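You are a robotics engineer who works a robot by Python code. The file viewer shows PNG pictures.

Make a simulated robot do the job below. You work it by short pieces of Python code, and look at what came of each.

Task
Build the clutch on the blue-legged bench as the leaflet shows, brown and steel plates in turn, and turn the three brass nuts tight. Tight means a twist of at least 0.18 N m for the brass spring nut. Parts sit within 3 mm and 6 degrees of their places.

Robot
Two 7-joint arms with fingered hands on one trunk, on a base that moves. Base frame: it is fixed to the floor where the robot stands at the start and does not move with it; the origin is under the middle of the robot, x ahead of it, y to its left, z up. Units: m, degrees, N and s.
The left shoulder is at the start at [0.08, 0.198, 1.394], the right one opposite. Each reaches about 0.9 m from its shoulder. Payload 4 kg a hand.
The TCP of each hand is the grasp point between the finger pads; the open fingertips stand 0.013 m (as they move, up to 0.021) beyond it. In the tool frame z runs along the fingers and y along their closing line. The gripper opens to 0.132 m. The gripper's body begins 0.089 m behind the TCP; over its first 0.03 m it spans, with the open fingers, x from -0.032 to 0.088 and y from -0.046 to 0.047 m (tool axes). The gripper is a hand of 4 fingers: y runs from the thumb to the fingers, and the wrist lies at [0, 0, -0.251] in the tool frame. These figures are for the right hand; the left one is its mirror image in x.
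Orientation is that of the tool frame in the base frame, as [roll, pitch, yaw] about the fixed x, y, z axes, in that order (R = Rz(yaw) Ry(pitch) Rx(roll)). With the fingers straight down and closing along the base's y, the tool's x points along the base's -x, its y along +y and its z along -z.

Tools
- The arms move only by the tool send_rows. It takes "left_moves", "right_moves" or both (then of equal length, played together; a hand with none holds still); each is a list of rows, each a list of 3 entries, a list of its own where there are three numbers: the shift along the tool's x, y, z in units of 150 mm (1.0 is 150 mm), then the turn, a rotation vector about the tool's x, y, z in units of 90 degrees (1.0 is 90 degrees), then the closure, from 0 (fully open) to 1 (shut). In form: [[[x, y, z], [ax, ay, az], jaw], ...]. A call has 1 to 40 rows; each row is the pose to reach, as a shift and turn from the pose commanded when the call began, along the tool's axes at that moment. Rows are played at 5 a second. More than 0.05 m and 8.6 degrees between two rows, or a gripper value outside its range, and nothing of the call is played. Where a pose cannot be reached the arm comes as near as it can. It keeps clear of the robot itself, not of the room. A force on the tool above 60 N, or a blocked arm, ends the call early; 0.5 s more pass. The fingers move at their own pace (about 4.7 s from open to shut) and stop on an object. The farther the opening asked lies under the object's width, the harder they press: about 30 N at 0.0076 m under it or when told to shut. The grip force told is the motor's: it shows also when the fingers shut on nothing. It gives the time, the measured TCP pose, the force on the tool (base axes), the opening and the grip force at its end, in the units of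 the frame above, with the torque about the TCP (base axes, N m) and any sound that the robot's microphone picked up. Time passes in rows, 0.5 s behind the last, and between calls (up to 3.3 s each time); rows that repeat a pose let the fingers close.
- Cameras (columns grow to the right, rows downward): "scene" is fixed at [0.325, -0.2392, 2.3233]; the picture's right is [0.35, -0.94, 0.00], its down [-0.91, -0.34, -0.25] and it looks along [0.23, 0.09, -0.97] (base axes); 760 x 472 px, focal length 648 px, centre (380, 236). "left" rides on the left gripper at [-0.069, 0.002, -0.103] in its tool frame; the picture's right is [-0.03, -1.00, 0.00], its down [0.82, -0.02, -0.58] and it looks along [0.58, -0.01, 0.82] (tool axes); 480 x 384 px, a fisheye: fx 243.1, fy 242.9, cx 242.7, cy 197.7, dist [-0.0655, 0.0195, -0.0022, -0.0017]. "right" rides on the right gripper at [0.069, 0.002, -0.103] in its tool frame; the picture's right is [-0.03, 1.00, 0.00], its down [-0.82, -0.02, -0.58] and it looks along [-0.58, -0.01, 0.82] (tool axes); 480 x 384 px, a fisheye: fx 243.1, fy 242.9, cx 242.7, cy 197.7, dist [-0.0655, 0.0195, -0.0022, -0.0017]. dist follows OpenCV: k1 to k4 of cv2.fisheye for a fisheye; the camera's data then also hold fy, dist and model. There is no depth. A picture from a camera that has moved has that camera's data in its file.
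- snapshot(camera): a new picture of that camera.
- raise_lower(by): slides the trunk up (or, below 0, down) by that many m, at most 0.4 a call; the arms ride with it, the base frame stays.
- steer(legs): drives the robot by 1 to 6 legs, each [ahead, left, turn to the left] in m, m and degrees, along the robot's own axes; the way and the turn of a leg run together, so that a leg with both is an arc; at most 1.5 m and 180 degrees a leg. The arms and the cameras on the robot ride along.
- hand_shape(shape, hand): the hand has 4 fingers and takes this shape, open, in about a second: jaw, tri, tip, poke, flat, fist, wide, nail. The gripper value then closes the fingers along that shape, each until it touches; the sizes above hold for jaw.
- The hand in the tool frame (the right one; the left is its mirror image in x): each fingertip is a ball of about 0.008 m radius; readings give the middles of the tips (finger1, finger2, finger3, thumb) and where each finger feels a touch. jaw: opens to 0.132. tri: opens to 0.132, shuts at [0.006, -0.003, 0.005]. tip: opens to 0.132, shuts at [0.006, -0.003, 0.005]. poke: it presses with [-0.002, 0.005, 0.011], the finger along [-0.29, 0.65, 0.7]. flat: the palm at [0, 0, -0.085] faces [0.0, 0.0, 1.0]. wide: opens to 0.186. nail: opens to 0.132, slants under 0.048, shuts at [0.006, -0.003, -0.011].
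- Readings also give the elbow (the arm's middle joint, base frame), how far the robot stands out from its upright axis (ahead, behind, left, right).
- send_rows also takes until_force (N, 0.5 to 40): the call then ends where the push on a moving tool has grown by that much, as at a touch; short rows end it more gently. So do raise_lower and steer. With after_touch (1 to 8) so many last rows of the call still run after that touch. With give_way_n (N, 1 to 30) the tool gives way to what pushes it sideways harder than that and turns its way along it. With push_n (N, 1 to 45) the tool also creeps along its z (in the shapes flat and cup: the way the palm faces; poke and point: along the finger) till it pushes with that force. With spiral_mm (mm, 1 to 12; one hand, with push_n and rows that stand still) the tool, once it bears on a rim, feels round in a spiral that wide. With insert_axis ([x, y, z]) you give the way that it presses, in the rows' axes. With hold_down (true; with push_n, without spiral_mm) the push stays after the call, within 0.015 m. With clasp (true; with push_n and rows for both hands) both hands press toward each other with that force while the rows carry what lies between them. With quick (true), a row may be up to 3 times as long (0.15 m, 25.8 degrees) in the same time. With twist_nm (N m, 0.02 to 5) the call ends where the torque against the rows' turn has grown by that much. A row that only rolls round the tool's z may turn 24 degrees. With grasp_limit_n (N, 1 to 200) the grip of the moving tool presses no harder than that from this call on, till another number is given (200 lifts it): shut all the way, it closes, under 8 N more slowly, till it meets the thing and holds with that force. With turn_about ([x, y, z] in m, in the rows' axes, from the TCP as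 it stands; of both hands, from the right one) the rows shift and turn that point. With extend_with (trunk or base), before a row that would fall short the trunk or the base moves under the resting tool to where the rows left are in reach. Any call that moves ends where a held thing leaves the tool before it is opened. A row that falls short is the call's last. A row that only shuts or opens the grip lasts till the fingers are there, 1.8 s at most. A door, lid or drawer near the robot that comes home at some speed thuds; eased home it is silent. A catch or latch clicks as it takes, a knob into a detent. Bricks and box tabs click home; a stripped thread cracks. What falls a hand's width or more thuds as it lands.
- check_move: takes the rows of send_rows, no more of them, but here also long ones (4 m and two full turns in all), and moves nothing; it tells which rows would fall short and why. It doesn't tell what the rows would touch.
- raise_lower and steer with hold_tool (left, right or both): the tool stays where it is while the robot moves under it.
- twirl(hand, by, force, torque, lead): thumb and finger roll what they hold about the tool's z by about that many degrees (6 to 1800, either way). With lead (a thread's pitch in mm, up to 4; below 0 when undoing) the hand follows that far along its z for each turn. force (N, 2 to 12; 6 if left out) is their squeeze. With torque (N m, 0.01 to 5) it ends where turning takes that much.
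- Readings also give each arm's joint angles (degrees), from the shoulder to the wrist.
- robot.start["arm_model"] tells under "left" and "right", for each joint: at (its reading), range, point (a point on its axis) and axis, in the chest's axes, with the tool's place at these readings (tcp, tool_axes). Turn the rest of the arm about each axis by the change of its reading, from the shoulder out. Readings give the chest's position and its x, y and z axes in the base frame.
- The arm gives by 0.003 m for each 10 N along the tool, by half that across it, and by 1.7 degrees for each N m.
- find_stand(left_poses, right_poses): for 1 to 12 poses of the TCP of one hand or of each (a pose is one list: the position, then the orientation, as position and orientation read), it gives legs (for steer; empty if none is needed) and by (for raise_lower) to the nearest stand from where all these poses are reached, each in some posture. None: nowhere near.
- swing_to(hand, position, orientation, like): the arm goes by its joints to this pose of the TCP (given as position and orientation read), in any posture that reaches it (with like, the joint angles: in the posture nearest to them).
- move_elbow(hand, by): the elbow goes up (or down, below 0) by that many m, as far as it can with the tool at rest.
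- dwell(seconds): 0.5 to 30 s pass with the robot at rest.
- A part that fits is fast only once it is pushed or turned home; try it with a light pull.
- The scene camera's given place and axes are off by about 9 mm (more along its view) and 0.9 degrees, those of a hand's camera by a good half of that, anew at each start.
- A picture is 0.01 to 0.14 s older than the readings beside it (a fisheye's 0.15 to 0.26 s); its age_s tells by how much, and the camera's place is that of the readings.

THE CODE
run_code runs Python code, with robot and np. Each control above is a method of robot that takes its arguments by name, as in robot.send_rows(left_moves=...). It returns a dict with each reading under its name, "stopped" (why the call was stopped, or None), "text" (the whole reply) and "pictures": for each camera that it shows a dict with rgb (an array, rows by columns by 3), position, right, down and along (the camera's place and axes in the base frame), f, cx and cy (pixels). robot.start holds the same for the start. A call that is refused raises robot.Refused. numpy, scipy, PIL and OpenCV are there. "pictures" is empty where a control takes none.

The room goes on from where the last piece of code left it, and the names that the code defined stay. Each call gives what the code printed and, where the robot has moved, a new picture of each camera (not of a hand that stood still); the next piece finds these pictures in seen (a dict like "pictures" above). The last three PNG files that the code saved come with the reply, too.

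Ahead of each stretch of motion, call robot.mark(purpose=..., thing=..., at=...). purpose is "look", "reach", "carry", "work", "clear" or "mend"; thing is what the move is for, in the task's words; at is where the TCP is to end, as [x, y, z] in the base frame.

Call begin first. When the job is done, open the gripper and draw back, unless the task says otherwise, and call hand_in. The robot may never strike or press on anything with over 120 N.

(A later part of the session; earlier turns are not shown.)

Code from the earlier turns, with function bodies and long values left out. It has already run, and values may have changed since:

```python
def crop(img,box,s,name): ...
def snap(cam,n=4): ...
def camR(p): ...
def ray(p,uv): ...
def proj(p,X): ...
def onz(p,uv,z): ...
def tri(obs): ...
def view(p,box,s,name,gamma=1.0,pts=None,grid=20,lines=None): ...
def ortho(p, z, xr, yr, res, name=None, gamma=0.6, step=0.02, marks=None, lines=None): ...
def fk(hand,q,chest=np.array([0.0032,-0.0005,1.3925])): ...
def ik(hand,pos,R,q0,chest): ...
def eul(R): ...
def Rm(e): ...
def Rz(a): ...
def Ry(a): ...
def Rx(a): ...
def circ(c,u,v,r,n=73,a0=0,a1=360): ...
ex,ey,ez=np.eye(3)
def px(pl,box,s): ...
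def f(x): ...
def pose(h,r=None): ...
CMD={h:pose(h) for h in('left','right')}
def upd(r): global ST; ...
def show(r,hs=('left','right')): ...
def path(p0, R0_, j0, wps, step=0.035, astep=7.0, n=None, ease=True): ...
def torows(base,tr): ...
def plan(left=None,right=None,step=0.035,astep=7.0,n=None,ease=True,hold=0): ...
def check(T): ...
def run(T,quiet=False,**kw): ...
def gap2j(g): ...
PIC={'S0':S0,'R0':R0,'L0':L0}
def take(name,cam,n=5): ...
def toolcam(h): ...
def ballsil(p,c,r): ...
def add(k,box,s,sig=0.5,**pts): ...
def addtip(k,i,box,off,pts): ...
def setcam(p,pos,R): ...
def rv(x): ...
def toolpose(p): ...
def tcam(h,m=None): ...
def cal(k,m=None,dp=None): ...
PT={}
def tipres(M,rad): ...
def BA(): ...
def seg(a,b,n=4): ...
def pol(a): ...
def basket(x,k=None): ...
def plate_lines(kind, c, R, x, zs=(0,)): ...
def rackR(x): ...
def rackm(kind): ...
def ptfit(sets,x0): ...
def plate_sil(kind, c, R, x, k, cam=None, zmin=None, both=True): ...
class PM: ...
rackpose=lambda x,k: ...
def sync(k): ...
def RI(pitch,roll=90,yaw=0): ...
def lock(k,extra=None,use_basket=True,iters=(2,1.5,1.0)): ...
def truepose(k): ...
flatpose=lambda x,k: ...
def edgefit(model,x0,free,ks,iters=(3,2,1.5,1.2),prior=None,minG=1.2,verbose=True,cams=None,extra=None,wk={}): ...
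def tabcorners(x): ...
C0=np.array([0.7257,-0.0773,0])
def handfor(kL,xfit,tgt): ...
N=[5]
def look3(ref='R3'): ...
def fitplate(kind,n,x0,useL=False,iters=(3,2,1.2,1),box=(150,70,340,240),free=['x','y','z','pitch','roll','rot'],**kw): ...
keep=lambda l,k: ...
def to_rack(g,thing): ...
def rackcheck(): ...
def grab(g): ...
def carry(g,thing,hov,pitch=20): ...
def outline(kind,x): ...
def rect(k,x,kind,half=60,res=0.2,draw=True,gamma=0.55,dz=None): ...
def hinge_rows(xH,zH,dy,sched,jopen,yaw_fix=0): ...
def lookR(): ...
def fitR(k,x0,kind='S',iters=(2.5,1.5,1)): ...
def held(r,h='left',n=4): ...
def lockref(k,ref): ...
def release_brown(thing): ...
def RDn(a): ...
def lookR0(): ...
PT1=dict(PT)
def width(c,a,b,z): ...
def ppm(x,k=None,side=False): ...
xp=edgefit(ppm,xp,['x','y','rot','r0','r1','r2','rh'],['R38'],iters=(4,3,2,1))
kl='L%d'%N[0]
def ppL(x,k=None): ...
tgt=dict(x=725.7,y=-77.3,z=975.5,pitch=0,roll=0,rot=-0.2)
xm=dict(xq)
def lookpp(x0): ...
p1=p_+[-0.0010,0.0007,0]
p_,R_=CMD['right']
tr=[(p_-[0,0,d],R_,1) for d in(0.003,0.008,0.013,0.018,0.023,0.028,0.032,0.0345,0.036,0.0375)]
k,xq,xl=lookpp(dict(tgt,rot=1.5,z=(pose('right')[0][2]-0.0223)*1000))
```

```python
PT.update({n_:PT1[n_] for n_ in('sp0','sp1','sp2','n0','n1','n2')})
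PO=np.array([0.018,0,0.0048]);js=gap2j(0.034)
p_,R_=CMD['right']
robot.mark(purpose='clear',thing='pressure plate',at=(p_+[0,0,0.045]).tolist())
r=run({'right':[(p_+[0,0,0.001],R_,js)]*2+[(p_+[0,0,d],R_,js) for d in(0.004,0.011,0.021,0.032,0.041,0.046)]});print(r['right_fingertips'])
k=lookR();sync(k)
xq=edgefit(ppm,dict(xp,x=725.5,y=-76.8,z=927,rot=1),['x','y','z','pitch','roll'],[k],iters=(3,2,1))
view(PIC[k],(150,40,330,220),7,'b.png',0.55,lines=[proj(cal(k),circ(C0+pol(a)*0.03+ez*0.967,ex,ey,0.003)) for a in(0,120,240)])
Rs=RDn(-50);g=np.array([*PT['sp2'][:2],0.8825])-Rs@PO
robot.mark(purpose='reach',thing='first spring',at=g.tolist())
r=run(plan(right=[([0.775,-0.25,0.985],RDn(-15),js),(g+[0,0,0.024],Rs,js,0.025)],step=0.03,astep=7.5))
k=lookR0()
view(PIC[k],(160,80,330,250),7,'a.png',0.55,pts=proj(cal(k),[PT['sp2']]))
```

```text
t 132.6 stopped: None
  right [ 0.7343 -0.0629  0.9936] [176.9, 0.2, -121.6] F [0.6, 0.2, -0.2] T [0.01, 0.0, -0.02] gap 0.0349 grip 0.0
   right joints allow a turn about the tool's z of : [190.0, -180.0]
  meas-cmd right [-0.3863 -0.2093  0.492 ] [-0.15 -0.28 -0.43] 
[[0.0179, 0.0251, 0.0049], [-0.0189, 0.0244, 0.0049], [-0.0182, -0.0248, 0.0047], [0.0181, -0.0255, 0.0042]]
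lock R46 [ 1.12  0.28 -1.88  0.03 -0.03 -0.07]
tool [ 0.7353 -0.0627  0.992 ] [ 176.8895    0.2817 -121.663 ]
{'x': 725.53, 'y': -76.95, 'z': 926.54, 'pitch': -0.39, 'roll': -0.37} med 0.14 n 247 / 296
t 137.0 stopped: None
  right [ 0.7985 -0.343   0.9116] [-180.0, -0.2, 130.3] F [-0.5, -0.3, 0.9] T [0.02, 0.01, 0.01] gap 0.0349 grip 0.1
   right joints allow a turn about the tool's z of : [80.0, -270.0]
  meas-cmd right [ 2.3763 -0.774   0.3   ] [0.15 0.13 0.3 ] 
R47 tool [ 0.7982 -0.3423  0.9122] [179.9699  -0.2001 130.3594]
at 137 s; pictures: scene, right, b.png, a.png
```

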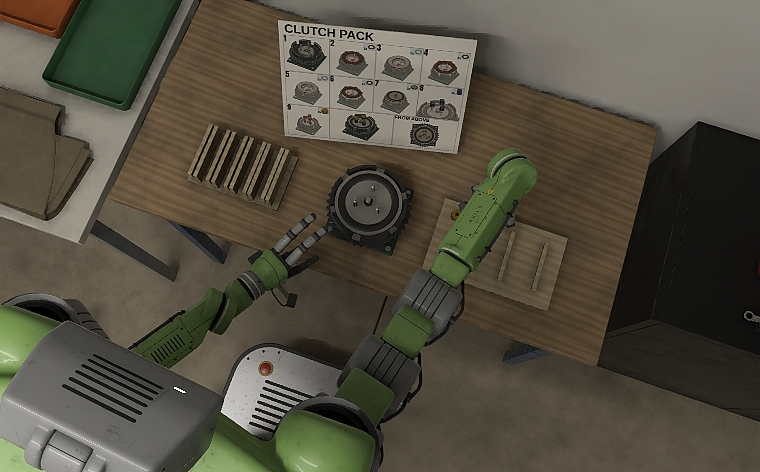

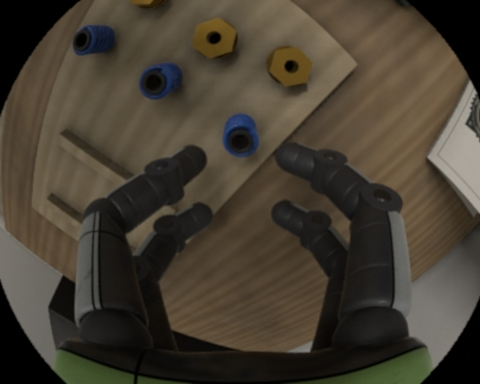

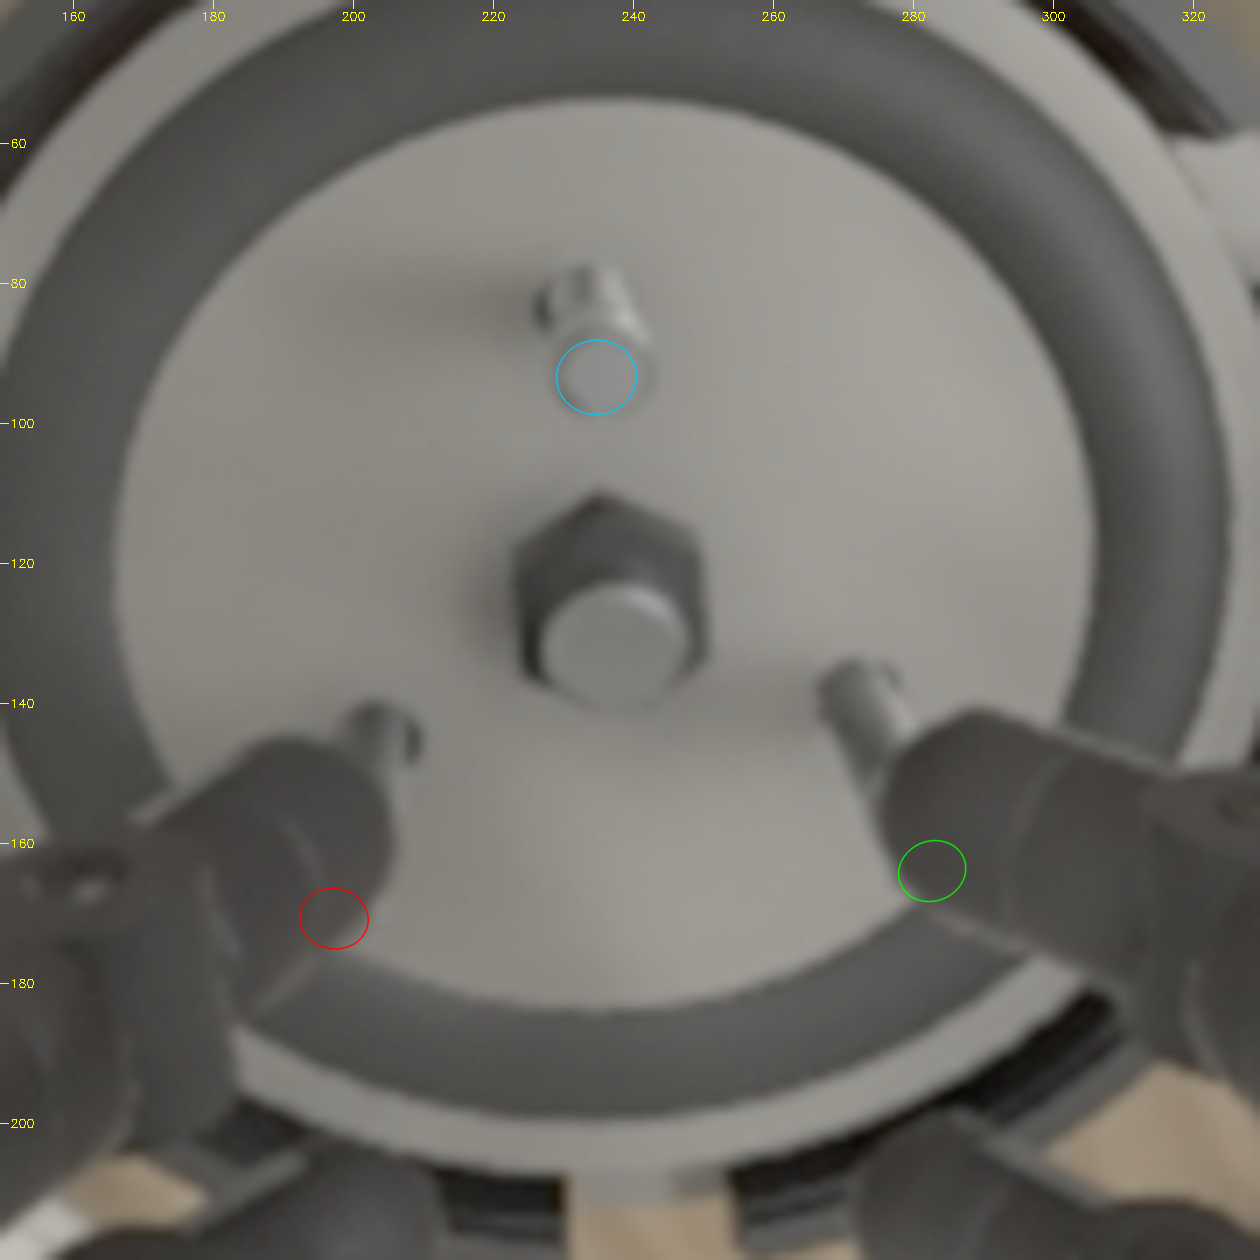

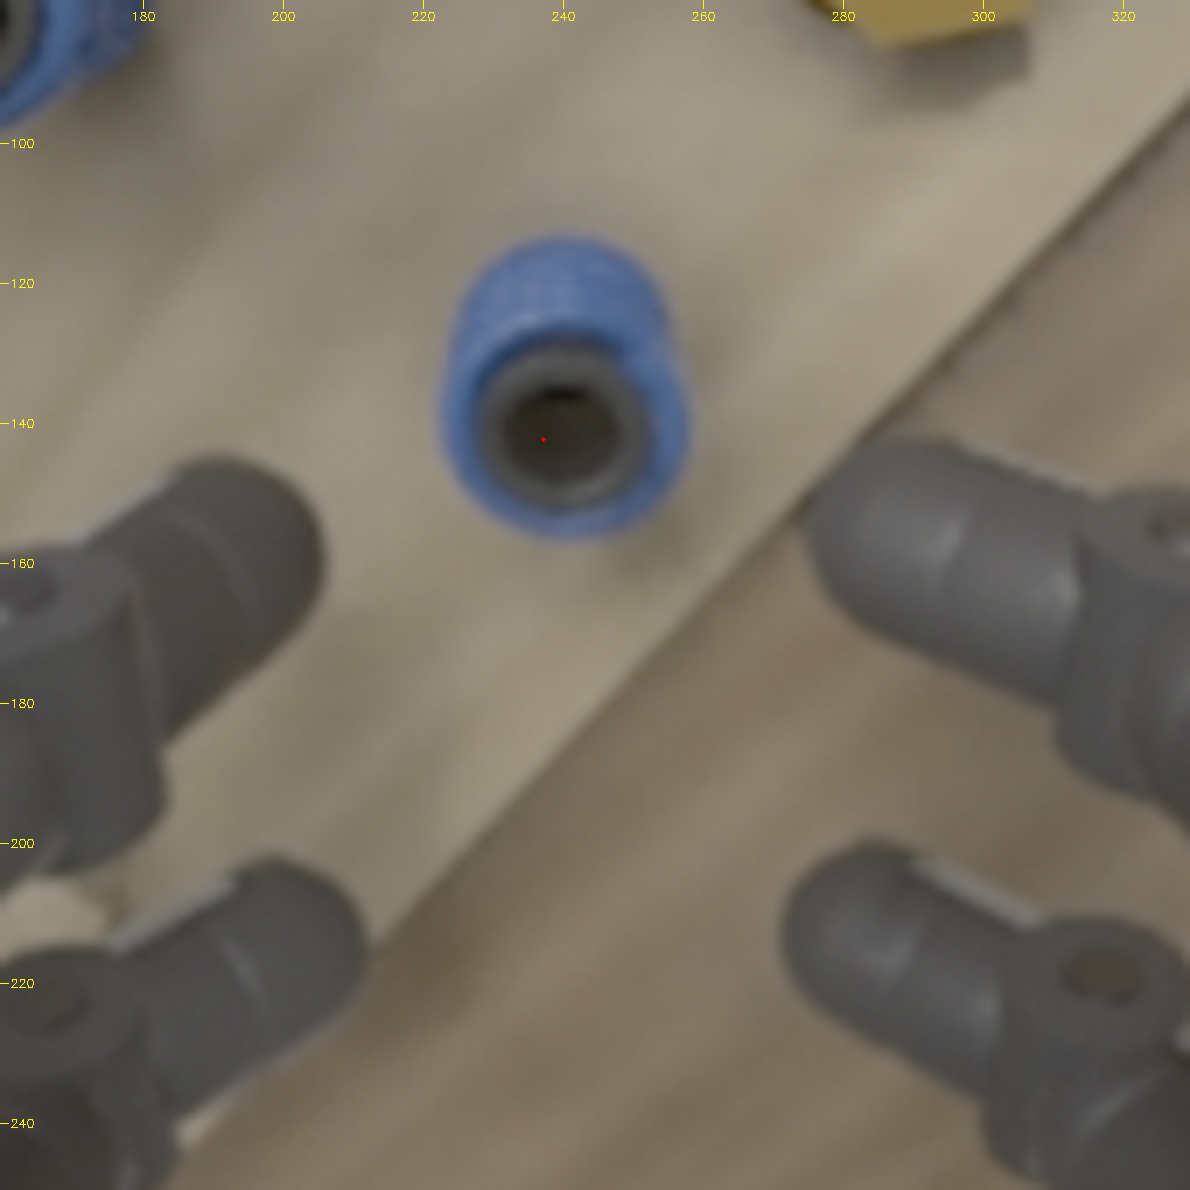

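```python
def ringm(x,k=None): return [circ([x['x'],x['y'],x['z']],ex,ey,x[q],60)/1000 for q in('ra','rb')]
def fitring(k,uv,z,ra,rb,free=('x','y'),iters=(3,2,1)):
    X=onz(cal(k),[uv],z)[0]*1000
    x=edgefit(ringm,dict(x=X[0],y=X[1],z=X[2],ra=ra,rb=rb),list(free),[k],iters=iters);return np.array([x['x'],x['y'],x['z']])/1000,x
X,xr=fitring(k,(239.8,141.1),0.889,4.8,7.2,('x','y','ra','rb'))
view(PIC[k],(120,0,330,100),6,'c.png',0.6,grid=10,pts=proj(cal(k),[PT[q] for q in('n0','n1','n2','sp1')]))
sync(k);g=np.array([X[0],X[1],0.8825])-Rs@PO;print(g)
T=plan(right=[(g,Rs,js)],step=0.008)
r=run(T)
k=lookR0();X2,_=fitring(k,proj(cal(k),X)[0],0.889,xr['ra'],xr['rb']);P_,R_=truepose(k);e=R_.T@(X2-P_)-PO;print('in tool',e*1000)
view(PIC[k],(160,80,330,250),6,'a.png',0.55,pts=proj(cal(k),[X2]))
```

```text
{'x': 785.39, 'y': -327.06, 'ra': 4.62, 'rb': 7.37} med 0.23 n 106 / 120
[ 0.797  -0.3409  0.8873]
t 138.5 stopped: None
  right [ 0.7978 -0.3401  0.8855] [-179.8, 0.1, 129.9] F [0.4, 0.2, 1.2] T [0.05, 0.04, 0.03] gap 0.0349 grip 0.0
   right joints allow a turn about the tool's z of : [70.0, -270.0]
  meas-cmd right [ 0.8408  0.7522 -1.8   ] [-0.21  0.09 -0.1 ] 
R48 tool [ 0.7972 -0.3402  0.8867] [-179.8293    0.0907  129.8791]
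{'x': 784.03, 'y': -325.99} med 0.34 n 115 / 120
in tool [ 1.3203 -1.0078 -7.1697]
at 139 s; pictures: scene, right, c.png, a.png
```

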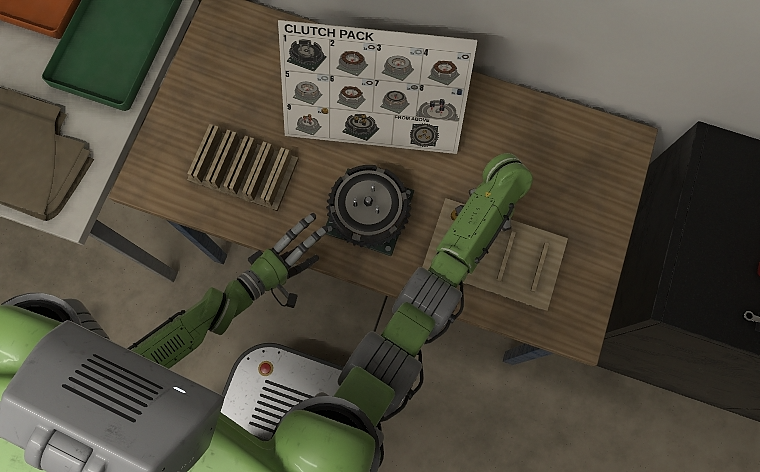

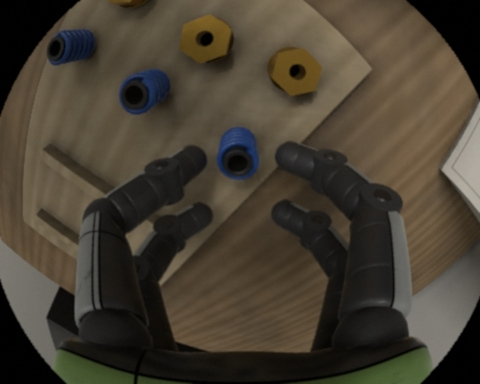

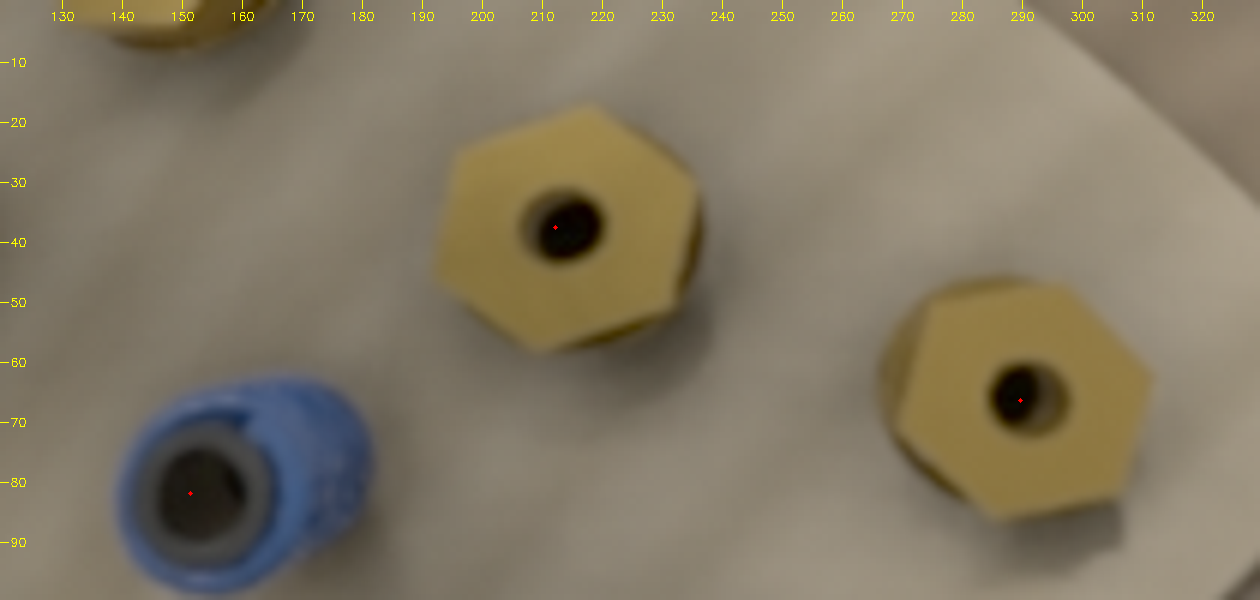

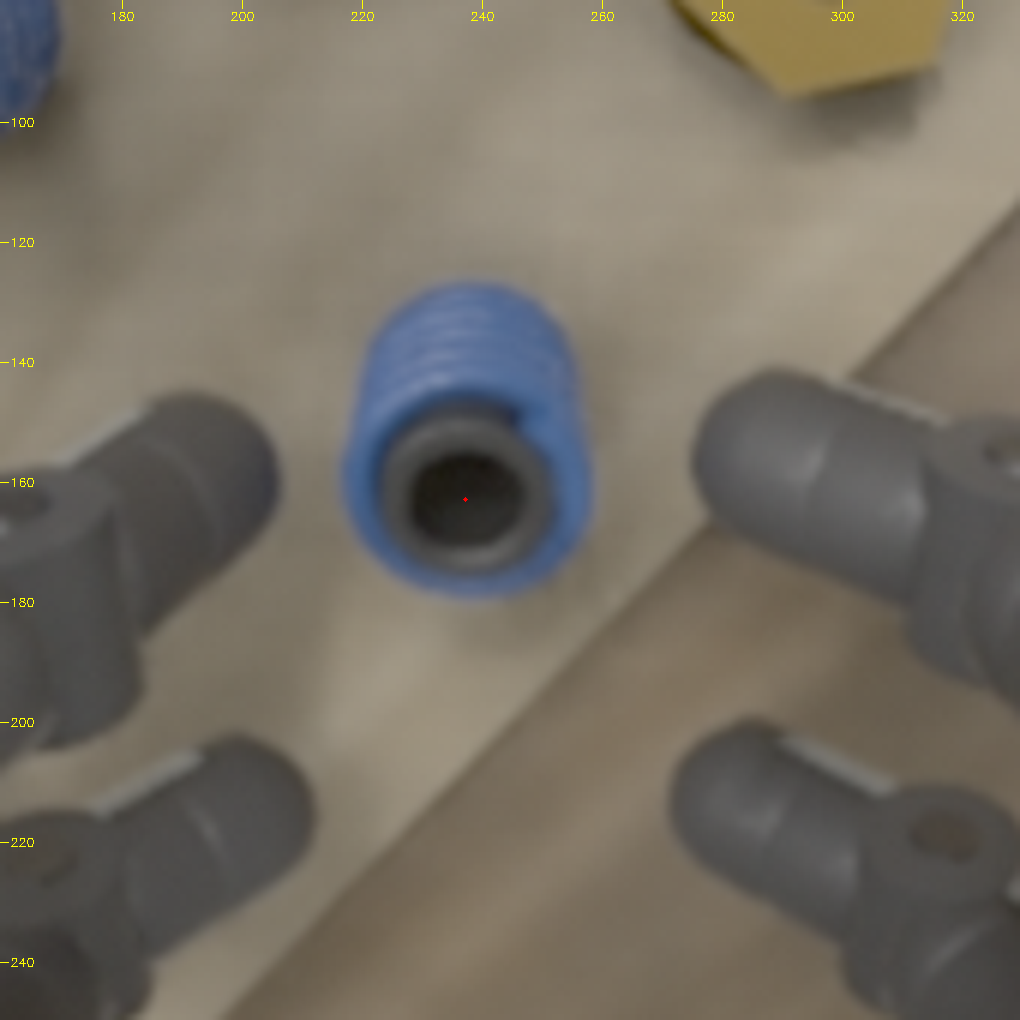

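```python
STUD={q:C0+pol(a-0.2)*0.03+ez*0.967 for q,a in(('A',0),('B',120),('C',240))}
def pinch(e,lim):
    p_,R_=CMD['right'];p1=p_+R_@[e[0],e[1],0]
    return run({'right':[(p1,R_,1.0)]*3},grasp_limit_n=lim)
r=pinch(e,10);print(r['right_fingertips'])
k=lookR0();view(PIC[k],(160,80,330,250),6,'a.png',0.55)
```

```text
t 139.6 stopped: None
  right [ 0.795  -0.3411  0.8874] [-179.8, 0.1, 129.9] F [0.2, 0.1, -0.2] T [0.0, 0.0, 0.01] gap 0.0142 grip 0.1
   left_mean force : [0.07, -0.17, 0.2]
   right_mean force : [-0.05, 0.19, -0.38]
   right_touch : [[0.019, 0.0103, 0.0044], None, None, [0.0176, -0.0091, 0.0054]]
   right joints allow a turn about the tool's z of : [80.0, -270.0]
  meas-cmd right [-0.3384 -0.6114  0.1   ] [-0.21  0.09 -0.1 ] 
[[0.0179, 0.0181, 0.0049], [-0.018, 0.0135, 0.0053], [-0.0182, -0.0132, 0.0047], [0.0182, -0.0161, 0.0047]]
R49 tool [ 0.7947 -0.3395  0.8872] [-179.808     0.1631  129.8592]
at 140 s; pictures: scene, right, a.png
```

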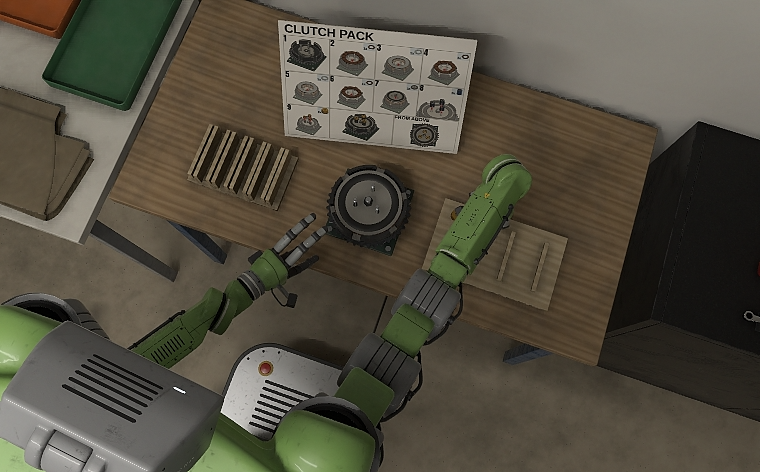

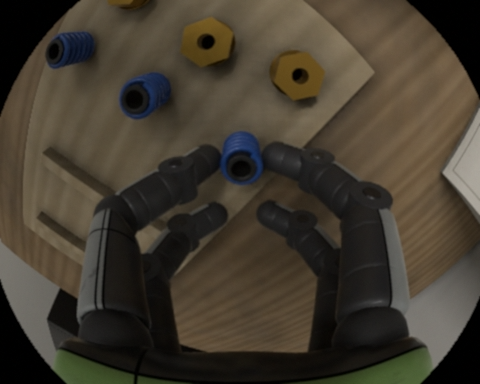

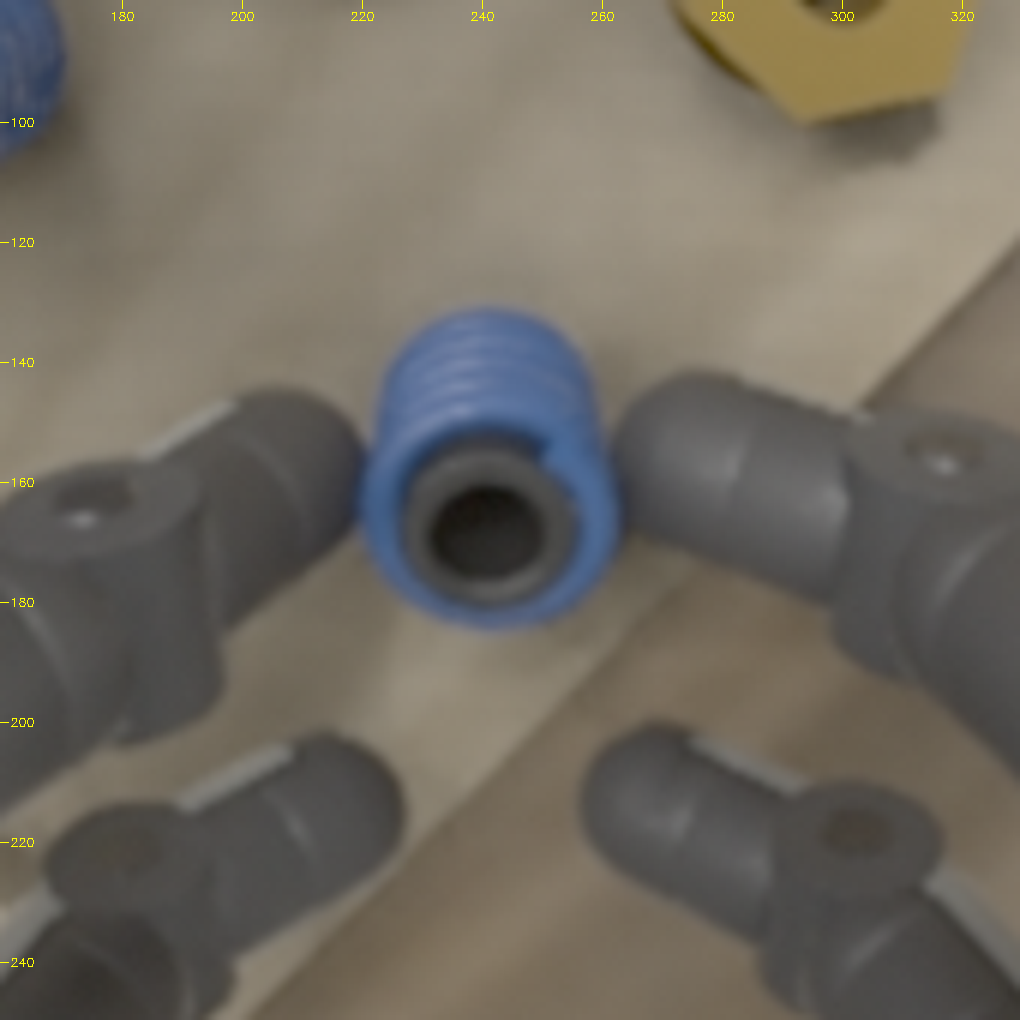

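```python
SB=np.array([0.018,0,0.0278])
def carry_small(stud,a,off,thing,gapz=0.005,wait=2):
    p_,R_=CMD['right'];a0=(eul(R_)[2]%360)-180;Rt=RDn(a);pt=STUD[stud]+[0,0,gapz]-Rt@off
    robot.mark(purpose='carry',thing=thing,at=pt.tolist())
    T=plan(right=[(p_+[0,0,0.04],RDn(a0+(a-a0)*0.08),1,0.015),([(p_[0]+pt[0])/2,(p_[1]+pt[1])/2,pt[2]+0.012],RDn(a0+(a-a0)*0.62),1),(pt+[0,-0.01,0.012],RDn(a),1),(pt,Rt,1,0.012)],step=0.03)
    T['right']=[(p_,R_,1.0)]*wait+T['right'];return run(T)
r=carry_small('C',-50,SB,'first spring')
def lookS(stud,off,rad=0.010,h=0.0295):
    k=lookR();kl='L%d'%N[0];take(kl,'left',8);lock(kl);P_,R_=truepose(k);b=P_+R_@off;print('bottom-stud',(b-STUD[stud])*1000)
    L=[circ(STUD[stud],ex,ey,0.003),circ(b,ex,ey,rad),circ(b+ez*h,ex,ey,rad)]
    view(PIC[k],(190,100,290,200),8,'a.png',0.55,lines=[proj(cal(k),l) for l in L],grid=10)
    u=proj(cal(kl),STUD[stud])[0].astype(int)
    view(PIC[kl],(u[0]-45,u[1]-25,u[0]+45,u[1]+25),14,'b.png',0.6,lines=[proj(cal(kl),l) for l in L],grid=10)
    return k,kl,b
k,kl,b=lookS('C',SB)
```

```text
t 144.0 stopped: None
  right [ 0.7228 -0.1164  0.9996] [179.9, 0.1, 129.8] F [-0.6, 0.2, 0.2] T [0.02, 0.01, 0.03] gap 0.01 grip 10.2
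   right_touch : [[0.0191, 0.0112, 0.0044], None, None, [0.0179, -0.0093, 0.0044]]
   right joints allow a turn about the tool's z of : [90.0, -280.0]
  meas-cmd right [ 0.6204  0.617  -0.2   ] [-0.01 -0.14 -0.2 ] 
lock R50 [ 0.26  0.75 -0.78  0.03  0.    0.01]
tool [ 0.7226 -0.1155  0.9987] [179.9142   0.0623 129.8534]
lock L50 [-0.02  0.77 -0.35 -0.03  0.01  0.07]
bottom-stud [0.4991 1.5429 3.8539]
at 144 s; pictures: scene, right, a.png, b.png
```

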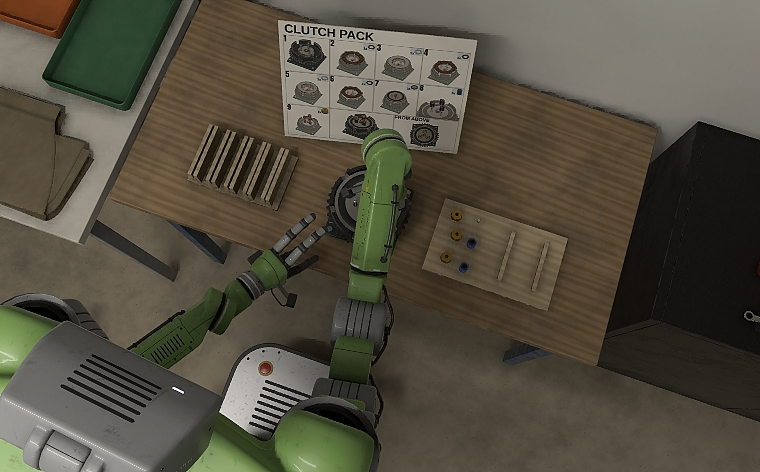

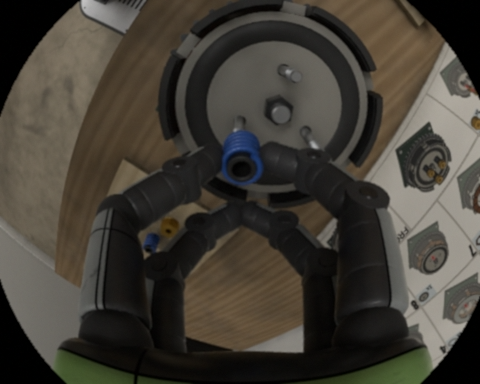

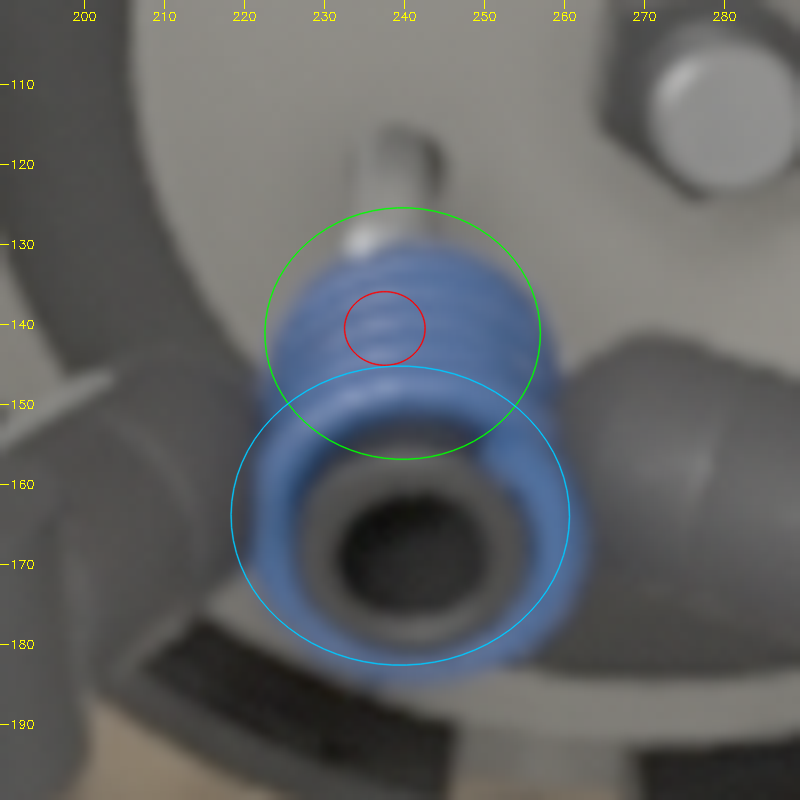

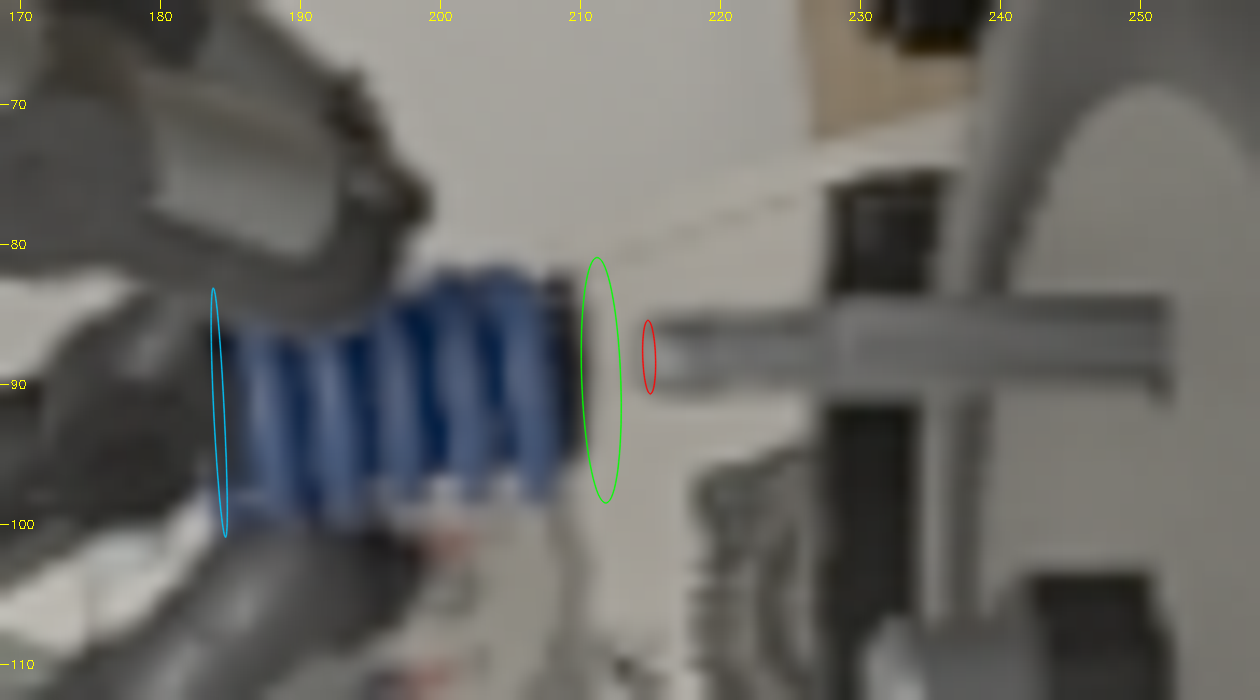

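```python
def lower_on(d,depth,uf=3):
    p_,R_=CMD['right'];p1=p_+[d[0],d[1],0]
    ds=[0.0005,0.002,0.004,0.007,0.010]+list(np.arange(0.0145,depth-0.003,0.005))+[depth-0.0015,depth]
    return run({'right':[(p1-[0,0,z],R_,1) for z in ds]},until_force=uf)
robot.mark(purpose='carry',thing='first spring',at=(CMD['right'][0]-[0,0,0.045]).tolist())
r=lower_on((-0.0015,-0.0011),0.0455)
SB=np.array([0.017,0.0007,0.026]);k,kl,b=lookS('C',SB,0.0096,0.028)
```

```text
t 147.5 stopped: stopped in row 13 (right hand): the force on the tool changed by as much as was asked; the commanded pose now lies on the row's line, as far along as the tool got
  right [ 0.7204 -0.1169  0.9542] [179.9, 0.1, 129.8] F [-0.7, 1.7, -0.2] T [-0.01, -0.01, -0.03] gap 0.0099 grip 10.1
   right_touch : [[0.0188, 0.0108, 0.0042], None, None, [0.0182, -0.0098, 0.0053]]
   right joints allow a turn about the tool's z of : [80.0, -280.0]
   stopped in row 13 (right hand) : the force on the tool changed by as much as was asked; the commanded pose now lies on the row's line, as far along as the tool got
  meas-cmd right [0. 0. 0.] [0. 0. 0.] 
lock R51 [-0.01 -0.81 -0.72 -0.01  0.03  0.  ]
tool [ 0.7197 -0.1175  0.9543] [179.967    0.0535 129.8057]
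lock L51 [-0.04  0.8  -0.52 -0.    0.03  0.07]
bottom-stud [ -1.2396  -0.7388 -38.7471]
at 147 s; pictures: scene, right, a.png, b.png
```

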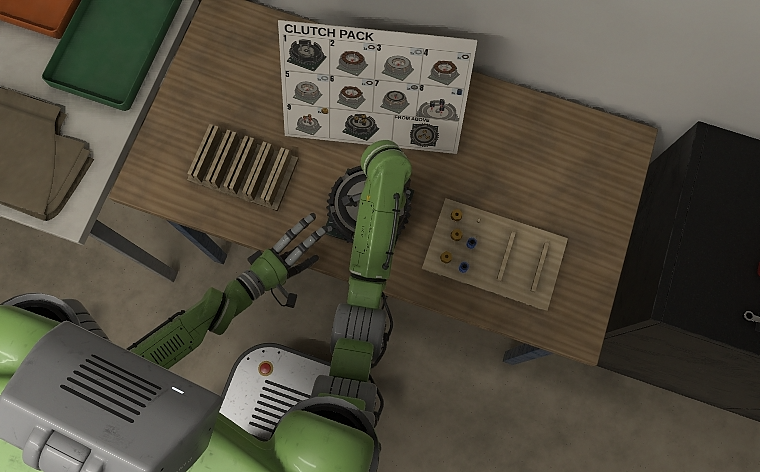

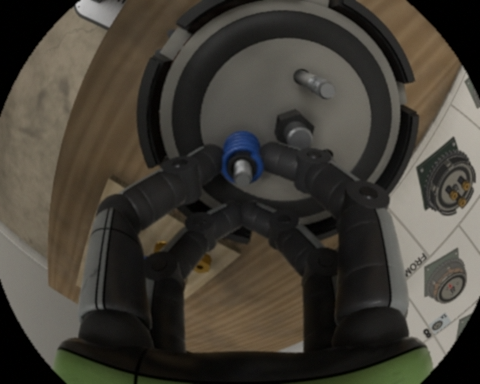

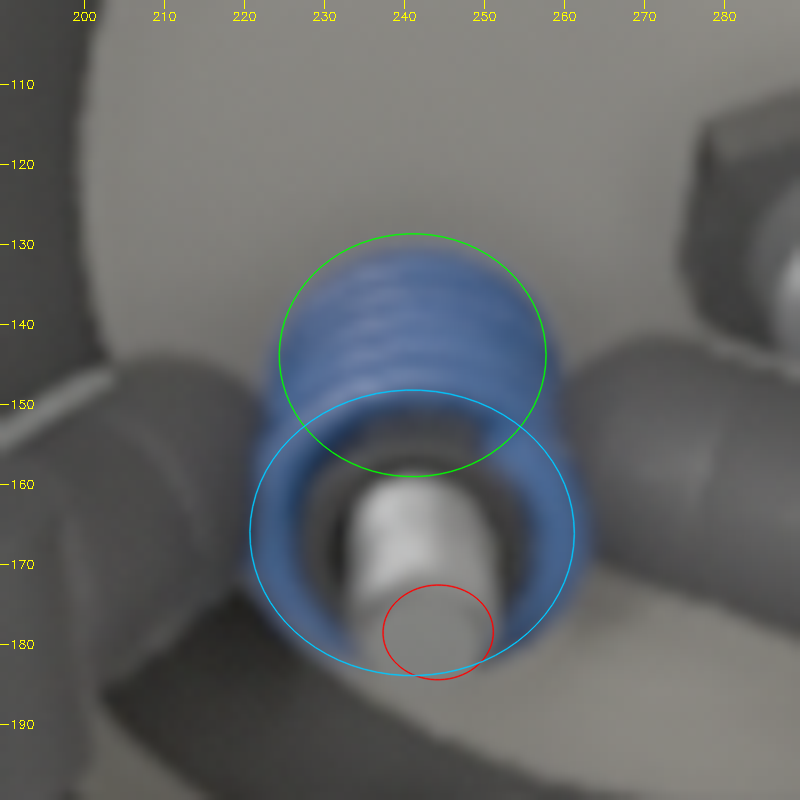

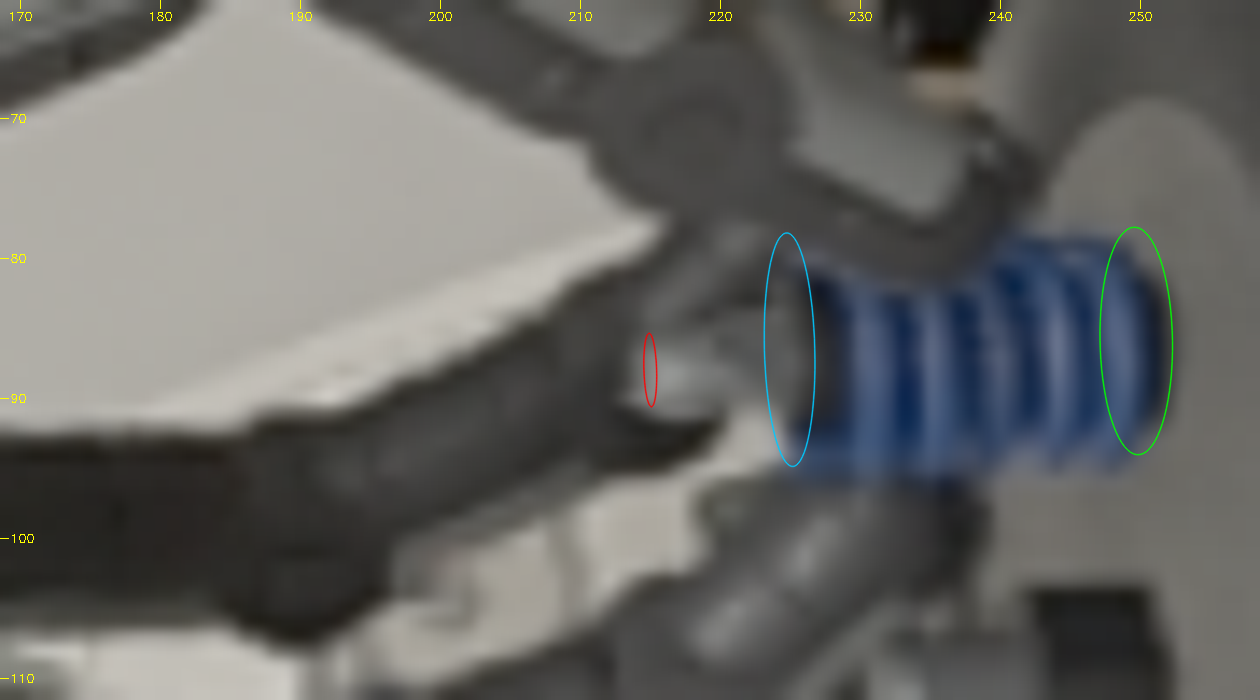

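```python
def release_and_go(thing,g,a,nxt,j,up=0.024):
    p_,R_=CMD['right'];a0=(eul(R_)[2]%360)-180
    robot.mark(purpose='clear',thing=thing,at=[p_[0],p_[1],0.992])
    r=run({'right':[(p_,R_,j)]*2},quiet=True)
    robot.mark(purpose='reach',thing=nxt,at=g.tolist())
    W=[([p_[0],p_[1],0.990],R_,j,0.012),([(p_[0]+g[0])/2,(p_[1]+g[1])/2-0.01,0.99],RDn(a0+(a-a0)*0.6),j),(g+[0,0.005,0.045],RDn(a),j),(g+[0,0,up],RDn(a),j,0.02)]
    return run(plan(right=W,step=0.03,astep=7.5))
def spring_in(name,a):
    k=lookR0();X,_=fitring(k,proj(cal(k),PT[name]+[0,0.001,0])[0],0.8885,4.62,7.37,iters=(4,3,2,1));sync(k)
    view(PIC[k],(160,80,330,250),5,'c.png',0.55,pts=proj(cal(k),[X]))
    assert np.linalg.norm((X-PT[name])[:2])<0.004
    g=np.array([X[0],X[1],0.8825])-RDn(a)@PO
    r=run(plan(right=[(g,RDn(a),js)],step=0.008))
    k=lookR0();X2,_=fitring(k,proj(cal(k),X)[0],0.8885,4.62,7.37,iters=(4,3,2,1));P_,R_=truepose(k);e=R_.T@(X2-P_)-PO;print('in tool',e*1000)
    view(PIC[k],(160,80,330,250),5,'a.png',0.55,pts=proj(cal(k),[X2]));return e
sync(k)
g=np.array([*PT['sp1'][:2],0.8825])-RDn(-50)@PO
r=release_and_go('first spring',g,-50,'second spring',js)
e=spring_in('sp1',-50)
```

```text
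t 152.9 stopped: None
  right [ 0.7383 -0.3413  0.9107] [179.8, 0.1, 129.8] F [-0.3, 0.9, -0.1] T [-0.02, -0.05, 0.01] gap 0.0335 grip 0.1
   right joints allow a turn about the tool's z of : [90.0, -260.0]
  meas-cmd right [ 2.4819 -0.2818 -0.6   ] [ 0.05 -0.22 -0.2 ] 
R52 tool [ 0.7367 -0.3408  0.9108] [179.8439   0.1133 129.8477]
{'x': 723.62, 'y': -326.15} med 0.22 n 106 / 120
t 154.2 stopped: None
  right [ 0.7352 -0.3399  0.8863] [180.0, -0.1, 130.3] F [0.1, 0.7, 1.2] T [-0.02, 0.01, 0.0] gap 0.0335 grip 0.1
   right joints allow a turn about the tool's z of : [90.0, -260.0]
  meas-cmd right [ 0.0091  0.0345 -1.    ] [0.08 0.06 0.3 ] 
R53 tool [ 0.7348 -0.3399  0.8877] [-179.9997   -0.0821  130.2974]
{'x': 723.77, 'y': -326.92} med 0.31 n 114 / 120
in tool [-0.9662 -0.0166 -5.575 ]
at 154 s; pictures: scene, right, c.png, a.png
```

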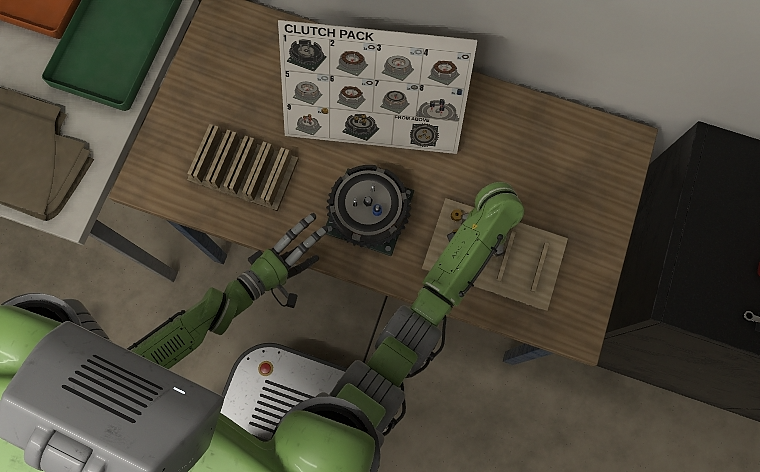

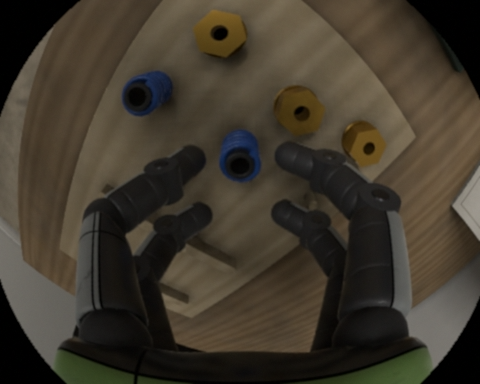

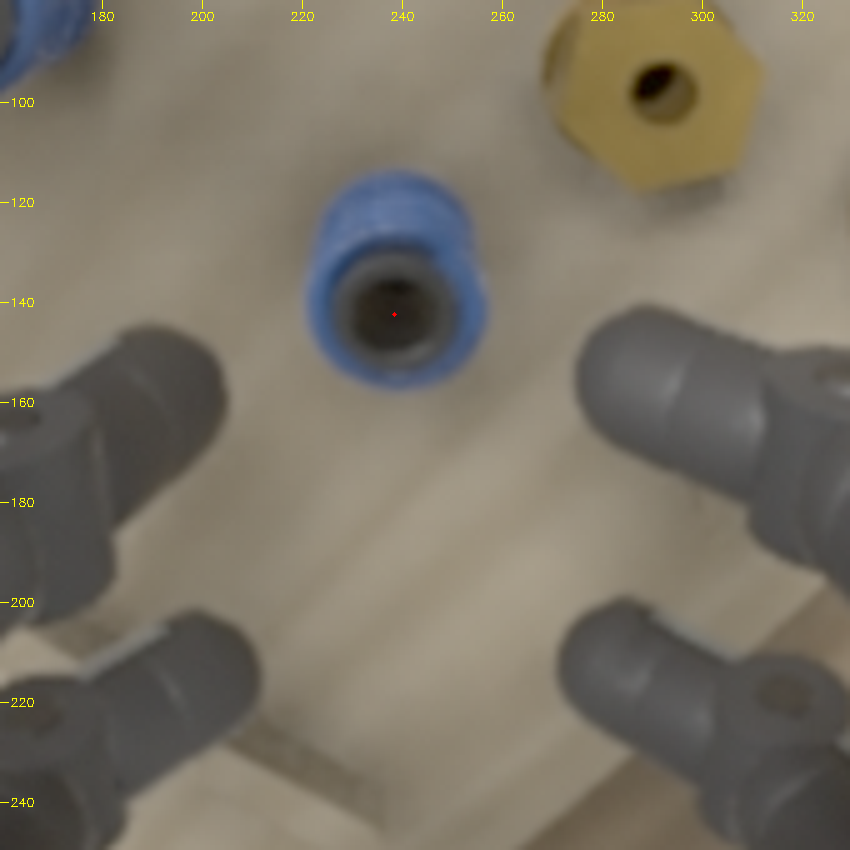

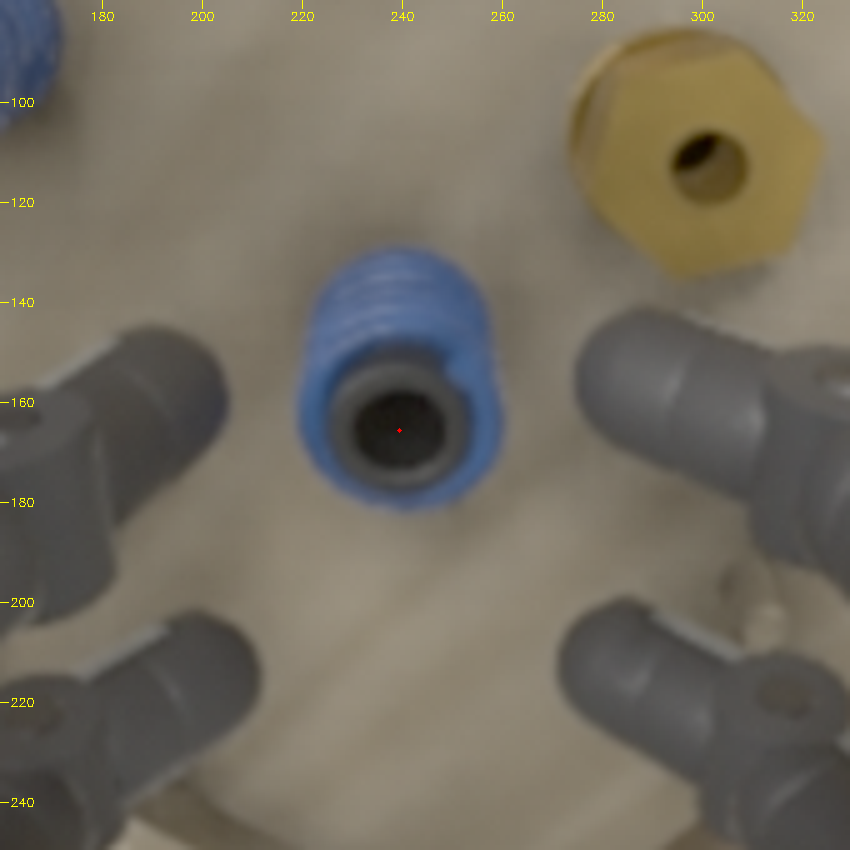

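```python
r=pinch([0,0],10)
SB=np.array([0.0175,0.0005,0.0267])
r=carry_small('A',-50,SB,'second spring')
def spring_off(k):
    P_,R_=truepose(k);X,_=fitring(k,(240.3,166.5),(P_+R_@[0,0,-0.001])[2],4.62,7.37,iters=(4,3,2,1));t=R_.T@(X-P_);print('top in tool',t*1000);return np.array([t[0]+0.4,t[1],0.0267])
k,kl,b=lookS('A',SB,0.0096,0.028);SB=spring_off(k);P_,R_=truepose(k);d=STUD['A']-(P_+R_@SB);print(d*1000)
```

```text
t 156.4 stopped: None
  right [ 0.7351 -0.3398  0.8864] [180.0, -0.1, 130.3] F [0.1, 0.6, -1.0] T [-0.01, 0.02, -0.02] gap 0.0107 grip 10.0
   left_mean force : [0.07, -0.12, -0.1]
   right_mean force : [0.09, 0.09, 0.26]
   right_touch : [[0.0192, 0.0085, 0.0057], None, None, [0.0177, -0.0105, 0.0043]]
   right joints allow a turn about the tool's z of : [90.0, -260.0]
  meas-cmd right [-0.0909  0.1345 -0.9   ] [0.08 0.06 0.3 ] 
t 160.7 stopped: None
  right [ 0.7668 -0.0923  0.9983] [180.0, 0.0, 130.3] F [1.0, -0.3, 0.2] T [0.01, 0.04, 0.0] gap 0.0107 grip 10.2
   right_touch : [[0.0195, 0.0087, 0.0047], None, None, [0.0177, -0.011, 0.0049]]
   right joints allow a turn about the tool's z of : [80.0, -280.0]
  meas-cmd right [ 0.2344 -1.1681 -0.4   ] [ 0.  -0.   0.3] 
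lock R54 [-0.11  1.06  0.13  0.04  0.03  0.02]
tool [ 0.7655 -0.0909  0.9992] [179.9604  -0.0263 130.3246]
lock L54 [-0.65 -0.01 -1.17 -0.01 -0.   -0.01]
bottom-stud [-1.1105  0.1982  5.5469]
{'x': 754.41, 'y': -78.31} med 0.22 n 117 / 120
top in tool [16.788  -0.3309 -0.9925]
[ 260.13   -304.0739   -5.7296]
at 161 s; pictures: scene, right, a.png, b.png
```

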